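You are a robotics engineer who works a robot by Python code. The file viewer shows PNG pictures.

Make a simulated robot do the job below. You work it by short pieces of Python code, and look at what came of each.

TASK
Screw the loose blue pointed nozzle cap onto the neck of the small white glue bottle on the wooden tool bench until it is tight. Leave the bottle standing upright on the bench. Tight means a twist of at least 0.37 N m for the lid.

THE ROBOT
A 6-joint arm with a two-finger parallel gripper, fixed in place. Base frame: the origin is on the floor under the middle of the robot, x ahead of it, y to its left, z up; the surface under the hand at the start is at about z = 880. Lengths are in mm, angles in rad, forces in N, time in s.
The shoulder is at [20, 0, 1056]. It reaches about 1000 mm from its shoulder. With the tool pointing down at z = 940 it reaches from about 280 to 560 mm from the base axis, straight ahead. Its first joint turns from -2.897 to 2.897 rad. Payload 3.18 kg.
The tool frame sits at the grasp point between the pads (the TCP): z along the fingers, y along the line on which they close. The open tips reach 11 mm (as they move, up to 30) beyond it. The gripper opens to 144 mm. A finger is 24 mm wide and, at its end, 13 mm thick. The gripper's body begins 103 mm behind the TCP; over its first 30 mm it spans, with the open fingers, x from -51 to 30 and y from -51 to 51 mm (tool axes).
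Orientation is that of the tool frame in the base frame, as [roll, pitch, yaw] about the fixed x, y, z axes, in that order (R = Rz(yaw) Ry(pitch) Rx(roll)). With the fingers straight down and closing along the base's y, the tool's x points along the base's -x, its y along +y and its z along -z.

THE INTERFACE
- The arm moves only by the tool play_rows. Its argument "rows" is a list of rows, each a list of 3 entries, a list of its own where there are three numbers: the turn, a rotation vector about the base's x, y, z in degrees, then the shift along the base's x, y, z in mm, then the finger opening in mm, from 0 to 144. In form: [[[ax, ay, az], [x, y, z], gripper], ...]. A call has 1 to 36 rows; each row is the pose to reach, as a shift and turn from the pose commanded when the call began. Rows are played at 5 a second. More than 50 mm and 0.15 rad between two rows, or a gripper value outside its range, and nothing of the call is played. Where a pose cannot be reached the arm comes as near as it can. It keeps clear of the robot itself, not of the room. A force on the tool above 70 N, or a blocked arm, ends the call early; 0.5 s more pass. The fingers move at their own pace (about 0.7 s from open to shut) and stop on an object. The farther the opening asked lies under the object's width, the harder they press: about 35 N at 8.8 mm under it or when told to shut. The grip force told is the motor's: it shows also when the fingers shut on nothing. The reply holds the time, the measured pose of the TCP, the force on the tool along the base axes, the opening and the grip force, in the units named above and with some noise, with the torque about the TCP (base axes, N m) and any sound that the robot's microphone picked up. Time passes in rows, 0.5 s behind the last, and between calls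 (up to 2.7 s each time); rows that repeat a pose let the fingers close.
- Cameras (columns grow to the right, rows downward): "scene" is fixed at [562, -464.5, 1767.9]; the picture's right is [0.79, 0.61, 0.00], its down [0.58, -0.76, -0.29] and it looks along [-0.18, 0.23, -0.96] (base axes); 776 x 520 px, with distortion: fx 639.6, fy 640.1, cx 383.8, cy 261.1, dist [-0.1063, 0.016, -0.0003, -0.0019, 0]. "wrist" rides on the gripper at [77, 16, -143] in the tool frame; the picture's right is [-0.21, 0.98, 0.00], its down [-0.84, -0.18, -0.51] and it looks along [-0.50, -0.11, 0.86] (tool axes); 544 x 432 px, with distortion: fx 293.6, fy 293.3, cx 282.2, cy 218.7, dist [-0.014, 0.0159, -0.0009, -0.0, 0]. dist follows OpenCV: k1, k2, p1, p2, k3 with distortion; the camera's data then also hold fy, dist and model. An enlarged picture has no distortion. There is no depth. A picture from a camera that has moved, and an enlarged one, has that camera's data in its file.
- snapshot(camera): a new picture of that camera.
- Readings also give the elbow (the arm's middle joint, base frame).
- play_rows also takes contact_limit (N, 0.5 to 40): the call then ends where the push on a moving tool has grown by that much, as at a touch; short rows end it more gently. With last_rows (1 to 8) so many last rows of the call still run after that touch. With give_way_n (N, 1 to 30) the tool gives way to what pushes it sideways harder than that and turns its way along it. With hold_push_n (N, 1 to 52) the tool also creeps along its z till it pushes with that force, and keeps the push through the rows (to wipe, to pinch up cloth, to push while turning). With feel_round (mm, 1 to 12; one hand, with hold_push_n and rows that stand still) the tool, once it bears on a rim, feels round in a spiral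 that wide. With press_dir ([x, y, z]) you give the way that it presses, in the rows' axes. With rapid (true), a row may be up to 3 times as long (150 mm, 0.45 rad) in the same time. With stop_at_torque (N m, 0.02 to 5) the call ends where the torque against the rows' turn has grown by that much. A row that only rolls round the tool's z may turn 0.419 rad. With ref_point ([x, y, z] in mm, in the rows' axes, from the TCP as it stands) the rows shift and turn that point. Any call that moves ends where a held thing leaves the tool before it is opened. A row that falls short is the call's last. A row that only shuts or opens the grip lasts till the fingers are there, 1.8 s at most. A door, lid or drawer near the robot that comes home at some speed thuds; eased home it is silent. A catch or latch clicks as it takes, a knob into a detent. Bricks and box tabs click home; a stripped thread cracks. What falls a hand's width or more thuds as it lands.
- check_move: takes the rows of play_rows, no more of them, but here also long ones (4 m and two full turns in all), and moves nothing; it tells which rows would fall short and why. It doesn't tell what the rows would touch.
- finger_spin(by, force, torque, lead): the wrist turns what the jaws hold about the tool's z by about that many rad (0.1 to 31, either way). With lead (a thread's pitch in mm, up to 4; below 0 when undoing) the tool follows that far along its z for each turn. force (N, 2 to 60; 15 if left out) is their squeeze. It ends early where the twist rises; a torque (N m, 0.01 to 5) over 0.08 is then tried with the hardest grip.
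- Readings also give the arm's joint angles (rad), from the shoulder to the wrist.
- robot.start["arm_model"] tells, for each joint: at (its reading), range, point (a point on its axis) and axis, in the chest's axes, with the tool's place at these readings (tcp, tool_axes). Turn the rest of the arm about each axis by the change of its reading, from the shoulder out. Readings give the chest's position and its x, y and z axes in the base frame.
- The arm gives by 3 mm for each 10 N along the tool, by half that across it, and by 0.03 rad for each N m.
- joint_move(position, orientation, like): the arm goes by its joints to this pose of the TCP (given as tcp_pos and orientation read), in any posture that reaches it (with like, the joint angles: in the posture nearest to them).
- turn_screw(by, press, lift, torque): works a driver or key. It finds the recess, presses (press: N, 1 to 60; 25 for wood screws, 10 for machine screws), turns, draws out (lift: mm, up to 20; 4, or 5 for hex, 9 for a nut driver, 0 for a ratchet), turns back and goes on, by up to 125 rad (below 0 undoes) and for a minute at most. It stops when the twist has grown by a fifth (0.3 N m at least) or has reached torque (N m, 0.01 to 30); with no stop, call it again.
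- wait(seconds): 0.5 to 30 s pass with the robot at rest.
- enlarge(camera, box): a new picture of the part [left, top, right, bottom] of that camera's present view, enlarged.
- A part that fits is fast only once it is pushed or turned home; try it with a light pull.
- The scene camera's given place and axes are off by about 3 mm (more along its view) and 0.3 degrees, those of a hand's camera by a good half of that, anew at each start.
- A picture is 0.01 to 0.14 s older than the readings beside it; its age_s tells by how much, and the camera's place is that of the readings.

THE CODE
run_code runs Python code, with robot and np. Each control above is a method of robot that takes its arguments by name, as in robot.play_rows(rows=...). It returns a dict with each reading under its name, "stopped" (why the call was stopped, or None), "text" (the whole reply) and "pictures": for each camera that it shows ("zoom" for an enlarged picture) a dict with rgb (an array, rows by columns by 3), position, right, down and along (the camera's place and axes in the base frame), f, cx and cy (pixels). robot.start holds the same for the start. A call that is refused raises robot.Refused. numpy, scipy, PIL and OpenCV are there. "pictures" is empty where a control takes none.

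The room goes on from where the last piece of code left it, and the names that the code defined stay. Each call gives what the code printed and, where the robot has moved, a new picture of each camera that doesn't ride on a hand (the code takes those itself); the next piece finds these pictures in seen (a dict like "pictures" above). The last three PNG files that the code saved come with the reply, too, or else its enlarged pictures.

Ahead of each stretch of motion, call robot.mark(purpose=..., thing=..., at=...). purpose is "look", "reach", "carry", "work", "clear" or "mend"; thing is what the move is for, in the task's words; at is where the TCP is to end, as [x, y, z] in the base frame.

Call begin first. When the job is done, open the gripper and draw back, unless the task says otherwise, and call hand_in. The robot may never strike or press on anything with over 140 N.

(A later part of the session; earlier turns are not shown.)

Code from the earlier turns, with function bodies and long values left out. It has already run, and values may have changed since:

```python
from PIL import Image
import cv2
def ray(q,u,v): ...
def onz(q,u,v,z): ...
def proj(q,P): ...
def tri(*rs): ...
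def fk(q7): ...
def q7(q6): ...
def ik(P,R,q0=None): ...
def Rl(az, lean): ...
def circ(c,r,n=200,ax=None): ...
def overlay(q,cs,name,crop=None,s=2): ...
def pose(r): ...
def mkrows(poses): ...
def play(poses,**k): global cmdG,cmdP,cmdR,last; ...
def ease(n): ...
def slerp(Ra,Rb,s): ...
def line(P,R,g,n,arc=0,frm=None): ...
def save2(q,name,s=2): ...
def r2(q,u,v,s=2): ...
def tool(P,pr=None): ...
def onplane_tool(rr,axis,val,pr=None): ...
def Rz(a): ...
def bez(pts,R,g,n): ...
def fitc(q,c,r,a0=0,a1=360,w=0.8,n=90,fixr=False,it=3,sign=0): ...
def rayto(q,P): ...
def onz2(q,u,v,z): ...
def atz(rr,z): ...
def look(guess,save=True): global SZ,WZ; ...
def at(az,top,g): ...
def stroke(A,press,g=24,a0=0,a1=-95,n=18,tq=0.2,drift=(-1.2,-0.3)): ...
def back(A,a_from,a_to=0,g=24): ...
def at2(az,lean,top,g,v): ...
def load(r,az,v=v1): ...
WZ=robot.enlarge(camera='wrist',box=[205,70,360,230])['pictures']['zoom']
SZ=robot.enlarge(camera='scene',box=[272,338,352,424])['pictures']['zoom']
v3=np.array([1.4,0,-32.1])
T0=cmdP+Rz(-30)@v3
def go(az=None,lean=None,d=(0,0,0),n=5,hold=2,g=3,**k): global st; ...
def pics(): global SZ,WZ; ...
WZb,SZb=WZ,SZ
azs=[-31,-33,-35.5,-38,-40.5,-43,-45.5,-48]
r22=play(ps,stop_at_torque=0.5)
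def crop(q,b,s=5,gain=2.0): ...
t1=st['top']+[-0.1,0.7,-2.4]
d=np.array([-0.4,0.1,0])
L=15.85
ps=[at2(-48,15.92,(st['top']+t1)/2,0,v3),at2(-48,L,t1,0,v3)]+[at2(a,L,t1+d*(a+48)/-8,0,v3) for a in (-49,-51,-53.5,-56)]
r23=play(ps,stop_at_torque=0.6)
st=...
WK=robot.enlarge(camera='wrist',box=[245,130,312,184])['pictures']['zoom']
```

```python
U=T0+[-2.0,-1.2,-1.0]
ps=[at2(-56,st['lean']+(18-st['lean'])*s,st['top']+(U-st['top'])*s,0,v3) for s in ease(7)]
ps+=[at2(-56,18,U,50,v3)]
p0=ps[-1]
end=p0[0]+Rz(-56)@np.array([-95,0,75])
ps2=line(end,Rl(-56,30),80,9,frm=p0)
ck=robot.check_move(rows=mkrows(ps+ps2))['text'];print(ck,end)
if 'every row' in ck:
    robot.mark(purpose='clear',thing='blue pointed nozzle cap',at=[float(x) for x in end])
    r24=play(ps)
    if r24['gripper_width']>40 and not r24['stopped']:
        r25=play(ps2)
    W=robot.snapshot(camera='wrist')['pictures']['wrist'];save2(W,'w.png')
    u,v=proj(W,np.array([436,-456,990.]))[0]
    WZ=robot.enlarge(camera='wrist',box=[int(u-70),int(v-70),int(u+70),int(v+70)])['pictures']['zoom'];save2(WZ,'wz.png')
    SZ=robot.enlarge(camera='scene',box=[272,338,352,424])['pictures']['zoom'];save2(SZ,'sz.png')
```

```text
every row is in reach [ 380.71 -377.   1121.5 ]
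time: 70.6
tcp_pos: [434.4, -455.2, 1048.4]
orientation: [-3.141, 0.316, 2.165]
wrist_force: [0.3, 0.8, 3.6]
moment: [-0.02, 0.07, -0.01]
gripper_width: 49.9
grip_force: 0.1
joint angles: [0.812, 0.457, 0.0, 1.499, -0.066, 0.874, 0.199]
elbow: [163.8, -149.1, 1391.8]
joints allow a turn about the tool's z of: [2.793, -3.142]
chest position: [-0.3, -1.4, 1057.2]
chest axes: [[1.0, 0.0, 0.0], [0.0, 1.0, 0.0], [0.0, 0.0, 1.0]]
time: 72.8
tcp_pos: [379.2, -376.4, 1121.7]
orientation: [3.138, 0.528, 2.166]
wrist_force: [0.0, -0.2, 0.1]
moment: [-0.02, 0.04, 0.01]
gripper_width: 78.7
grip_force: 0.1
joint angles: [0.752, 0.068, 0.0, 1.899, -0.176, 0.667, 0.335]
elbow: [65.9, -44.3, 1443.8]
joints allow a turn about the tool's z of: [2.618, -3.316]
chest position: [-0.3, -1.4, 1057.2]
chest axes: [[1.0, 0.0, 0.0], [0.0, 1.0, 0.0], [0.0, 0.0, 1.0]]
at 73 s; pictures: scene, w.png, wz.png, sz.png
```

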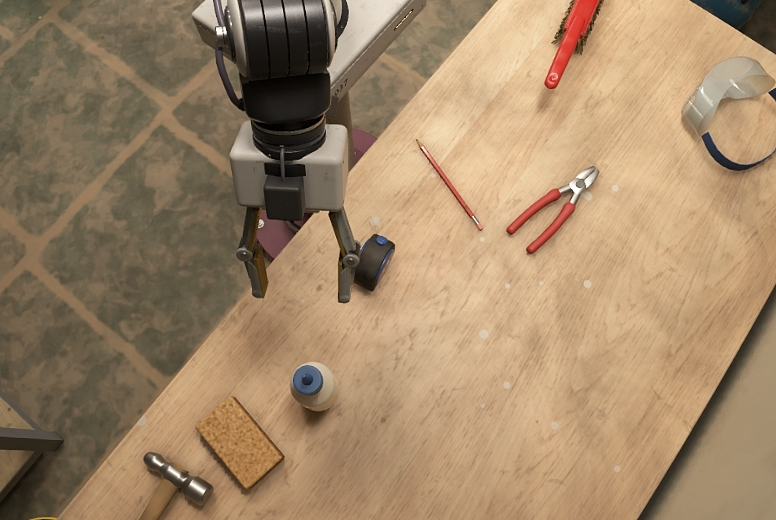

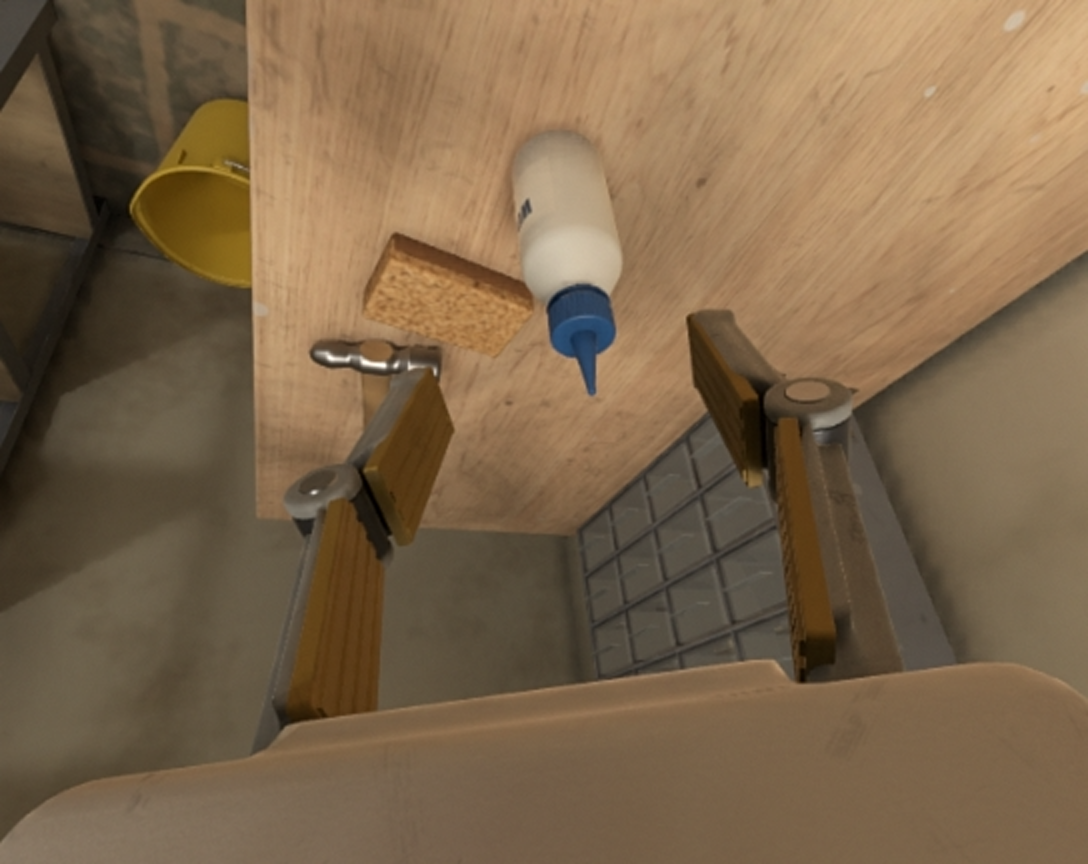

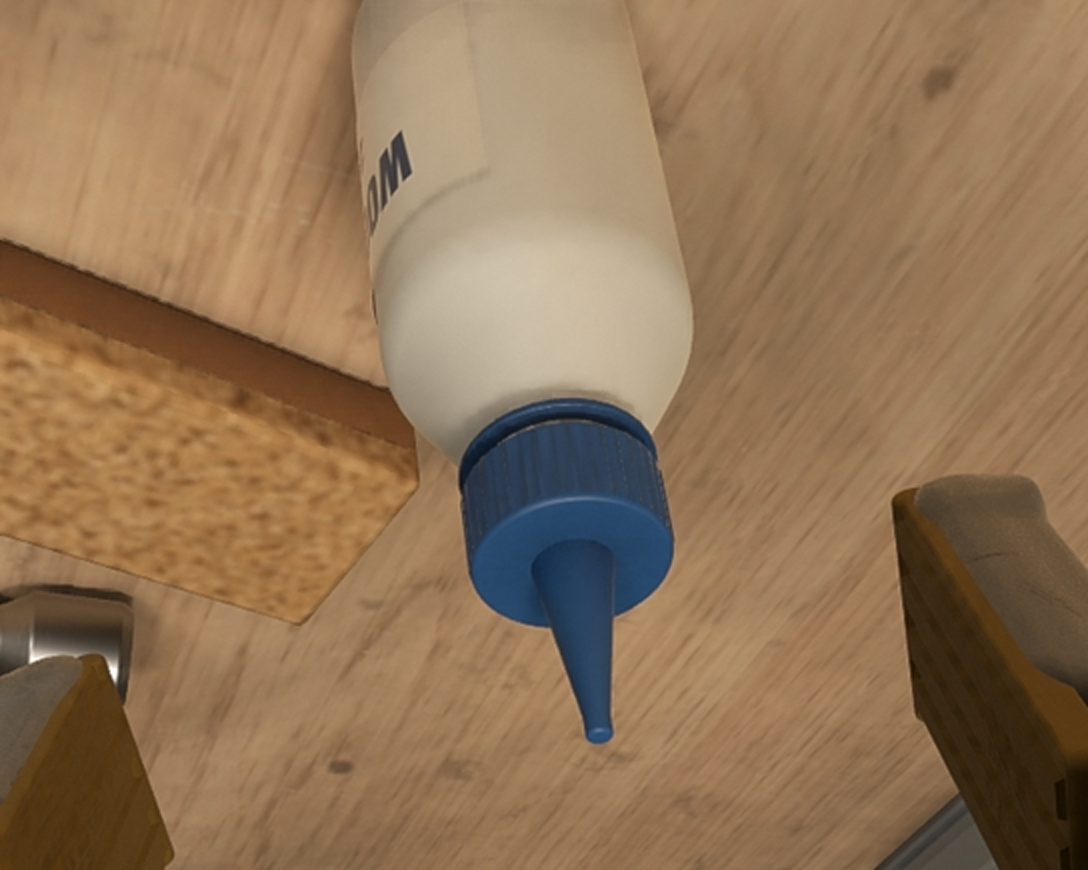

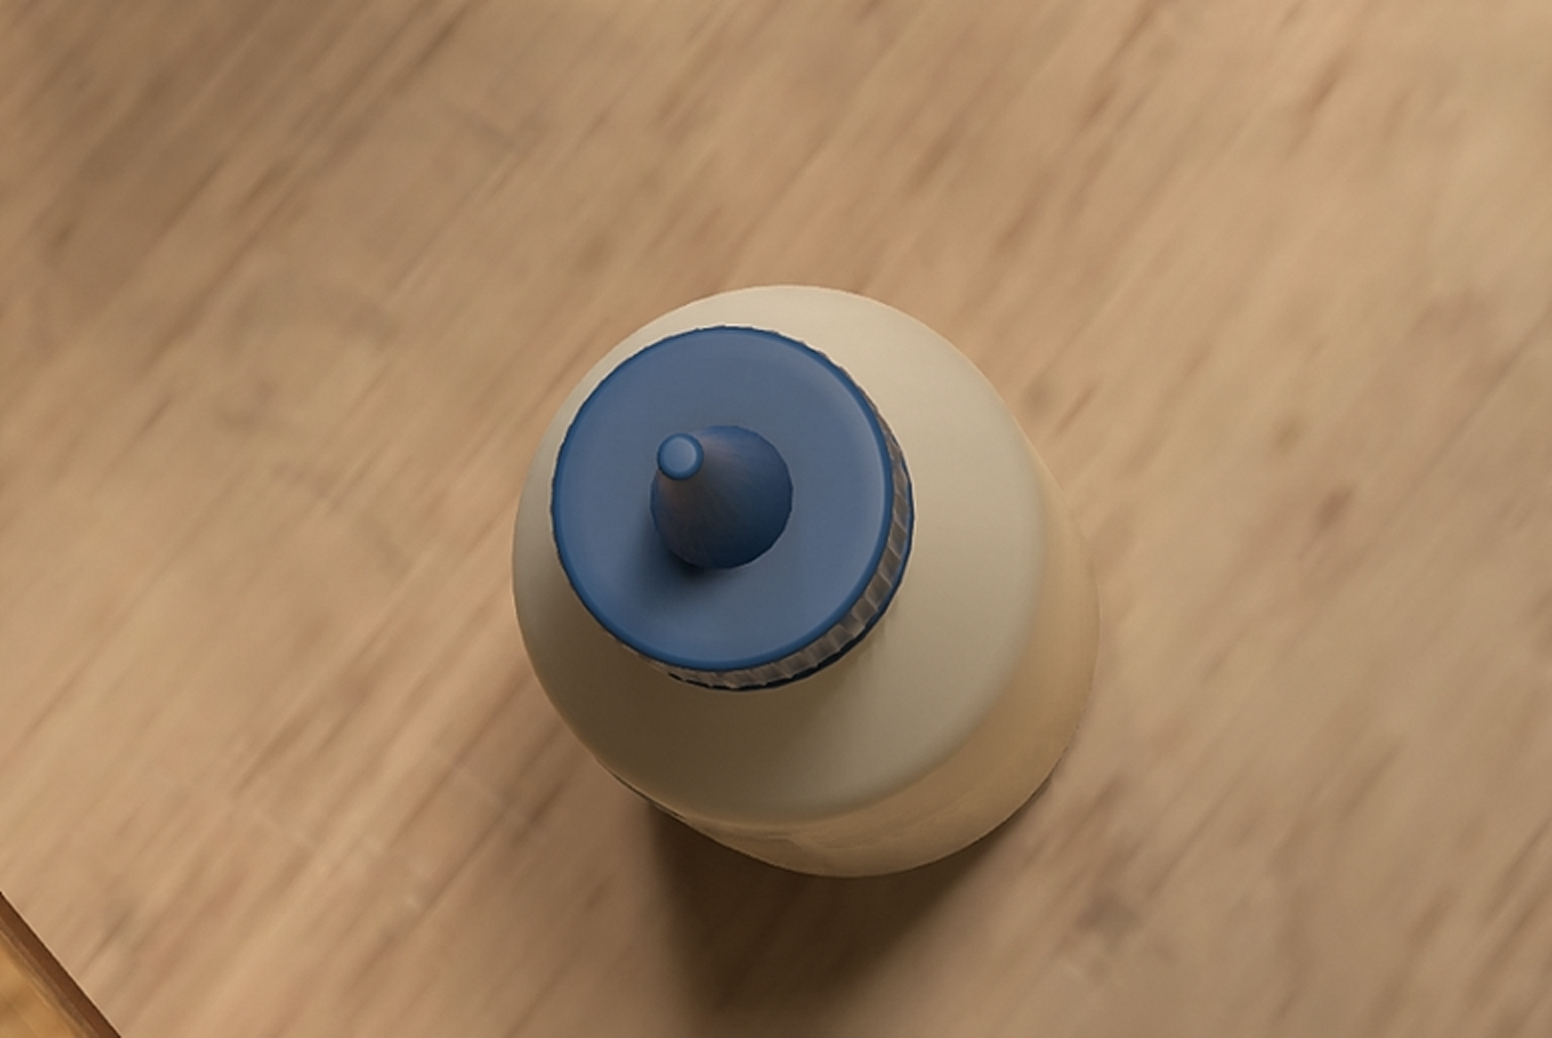

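Request:
hand_in()

```text
Handed in.
```

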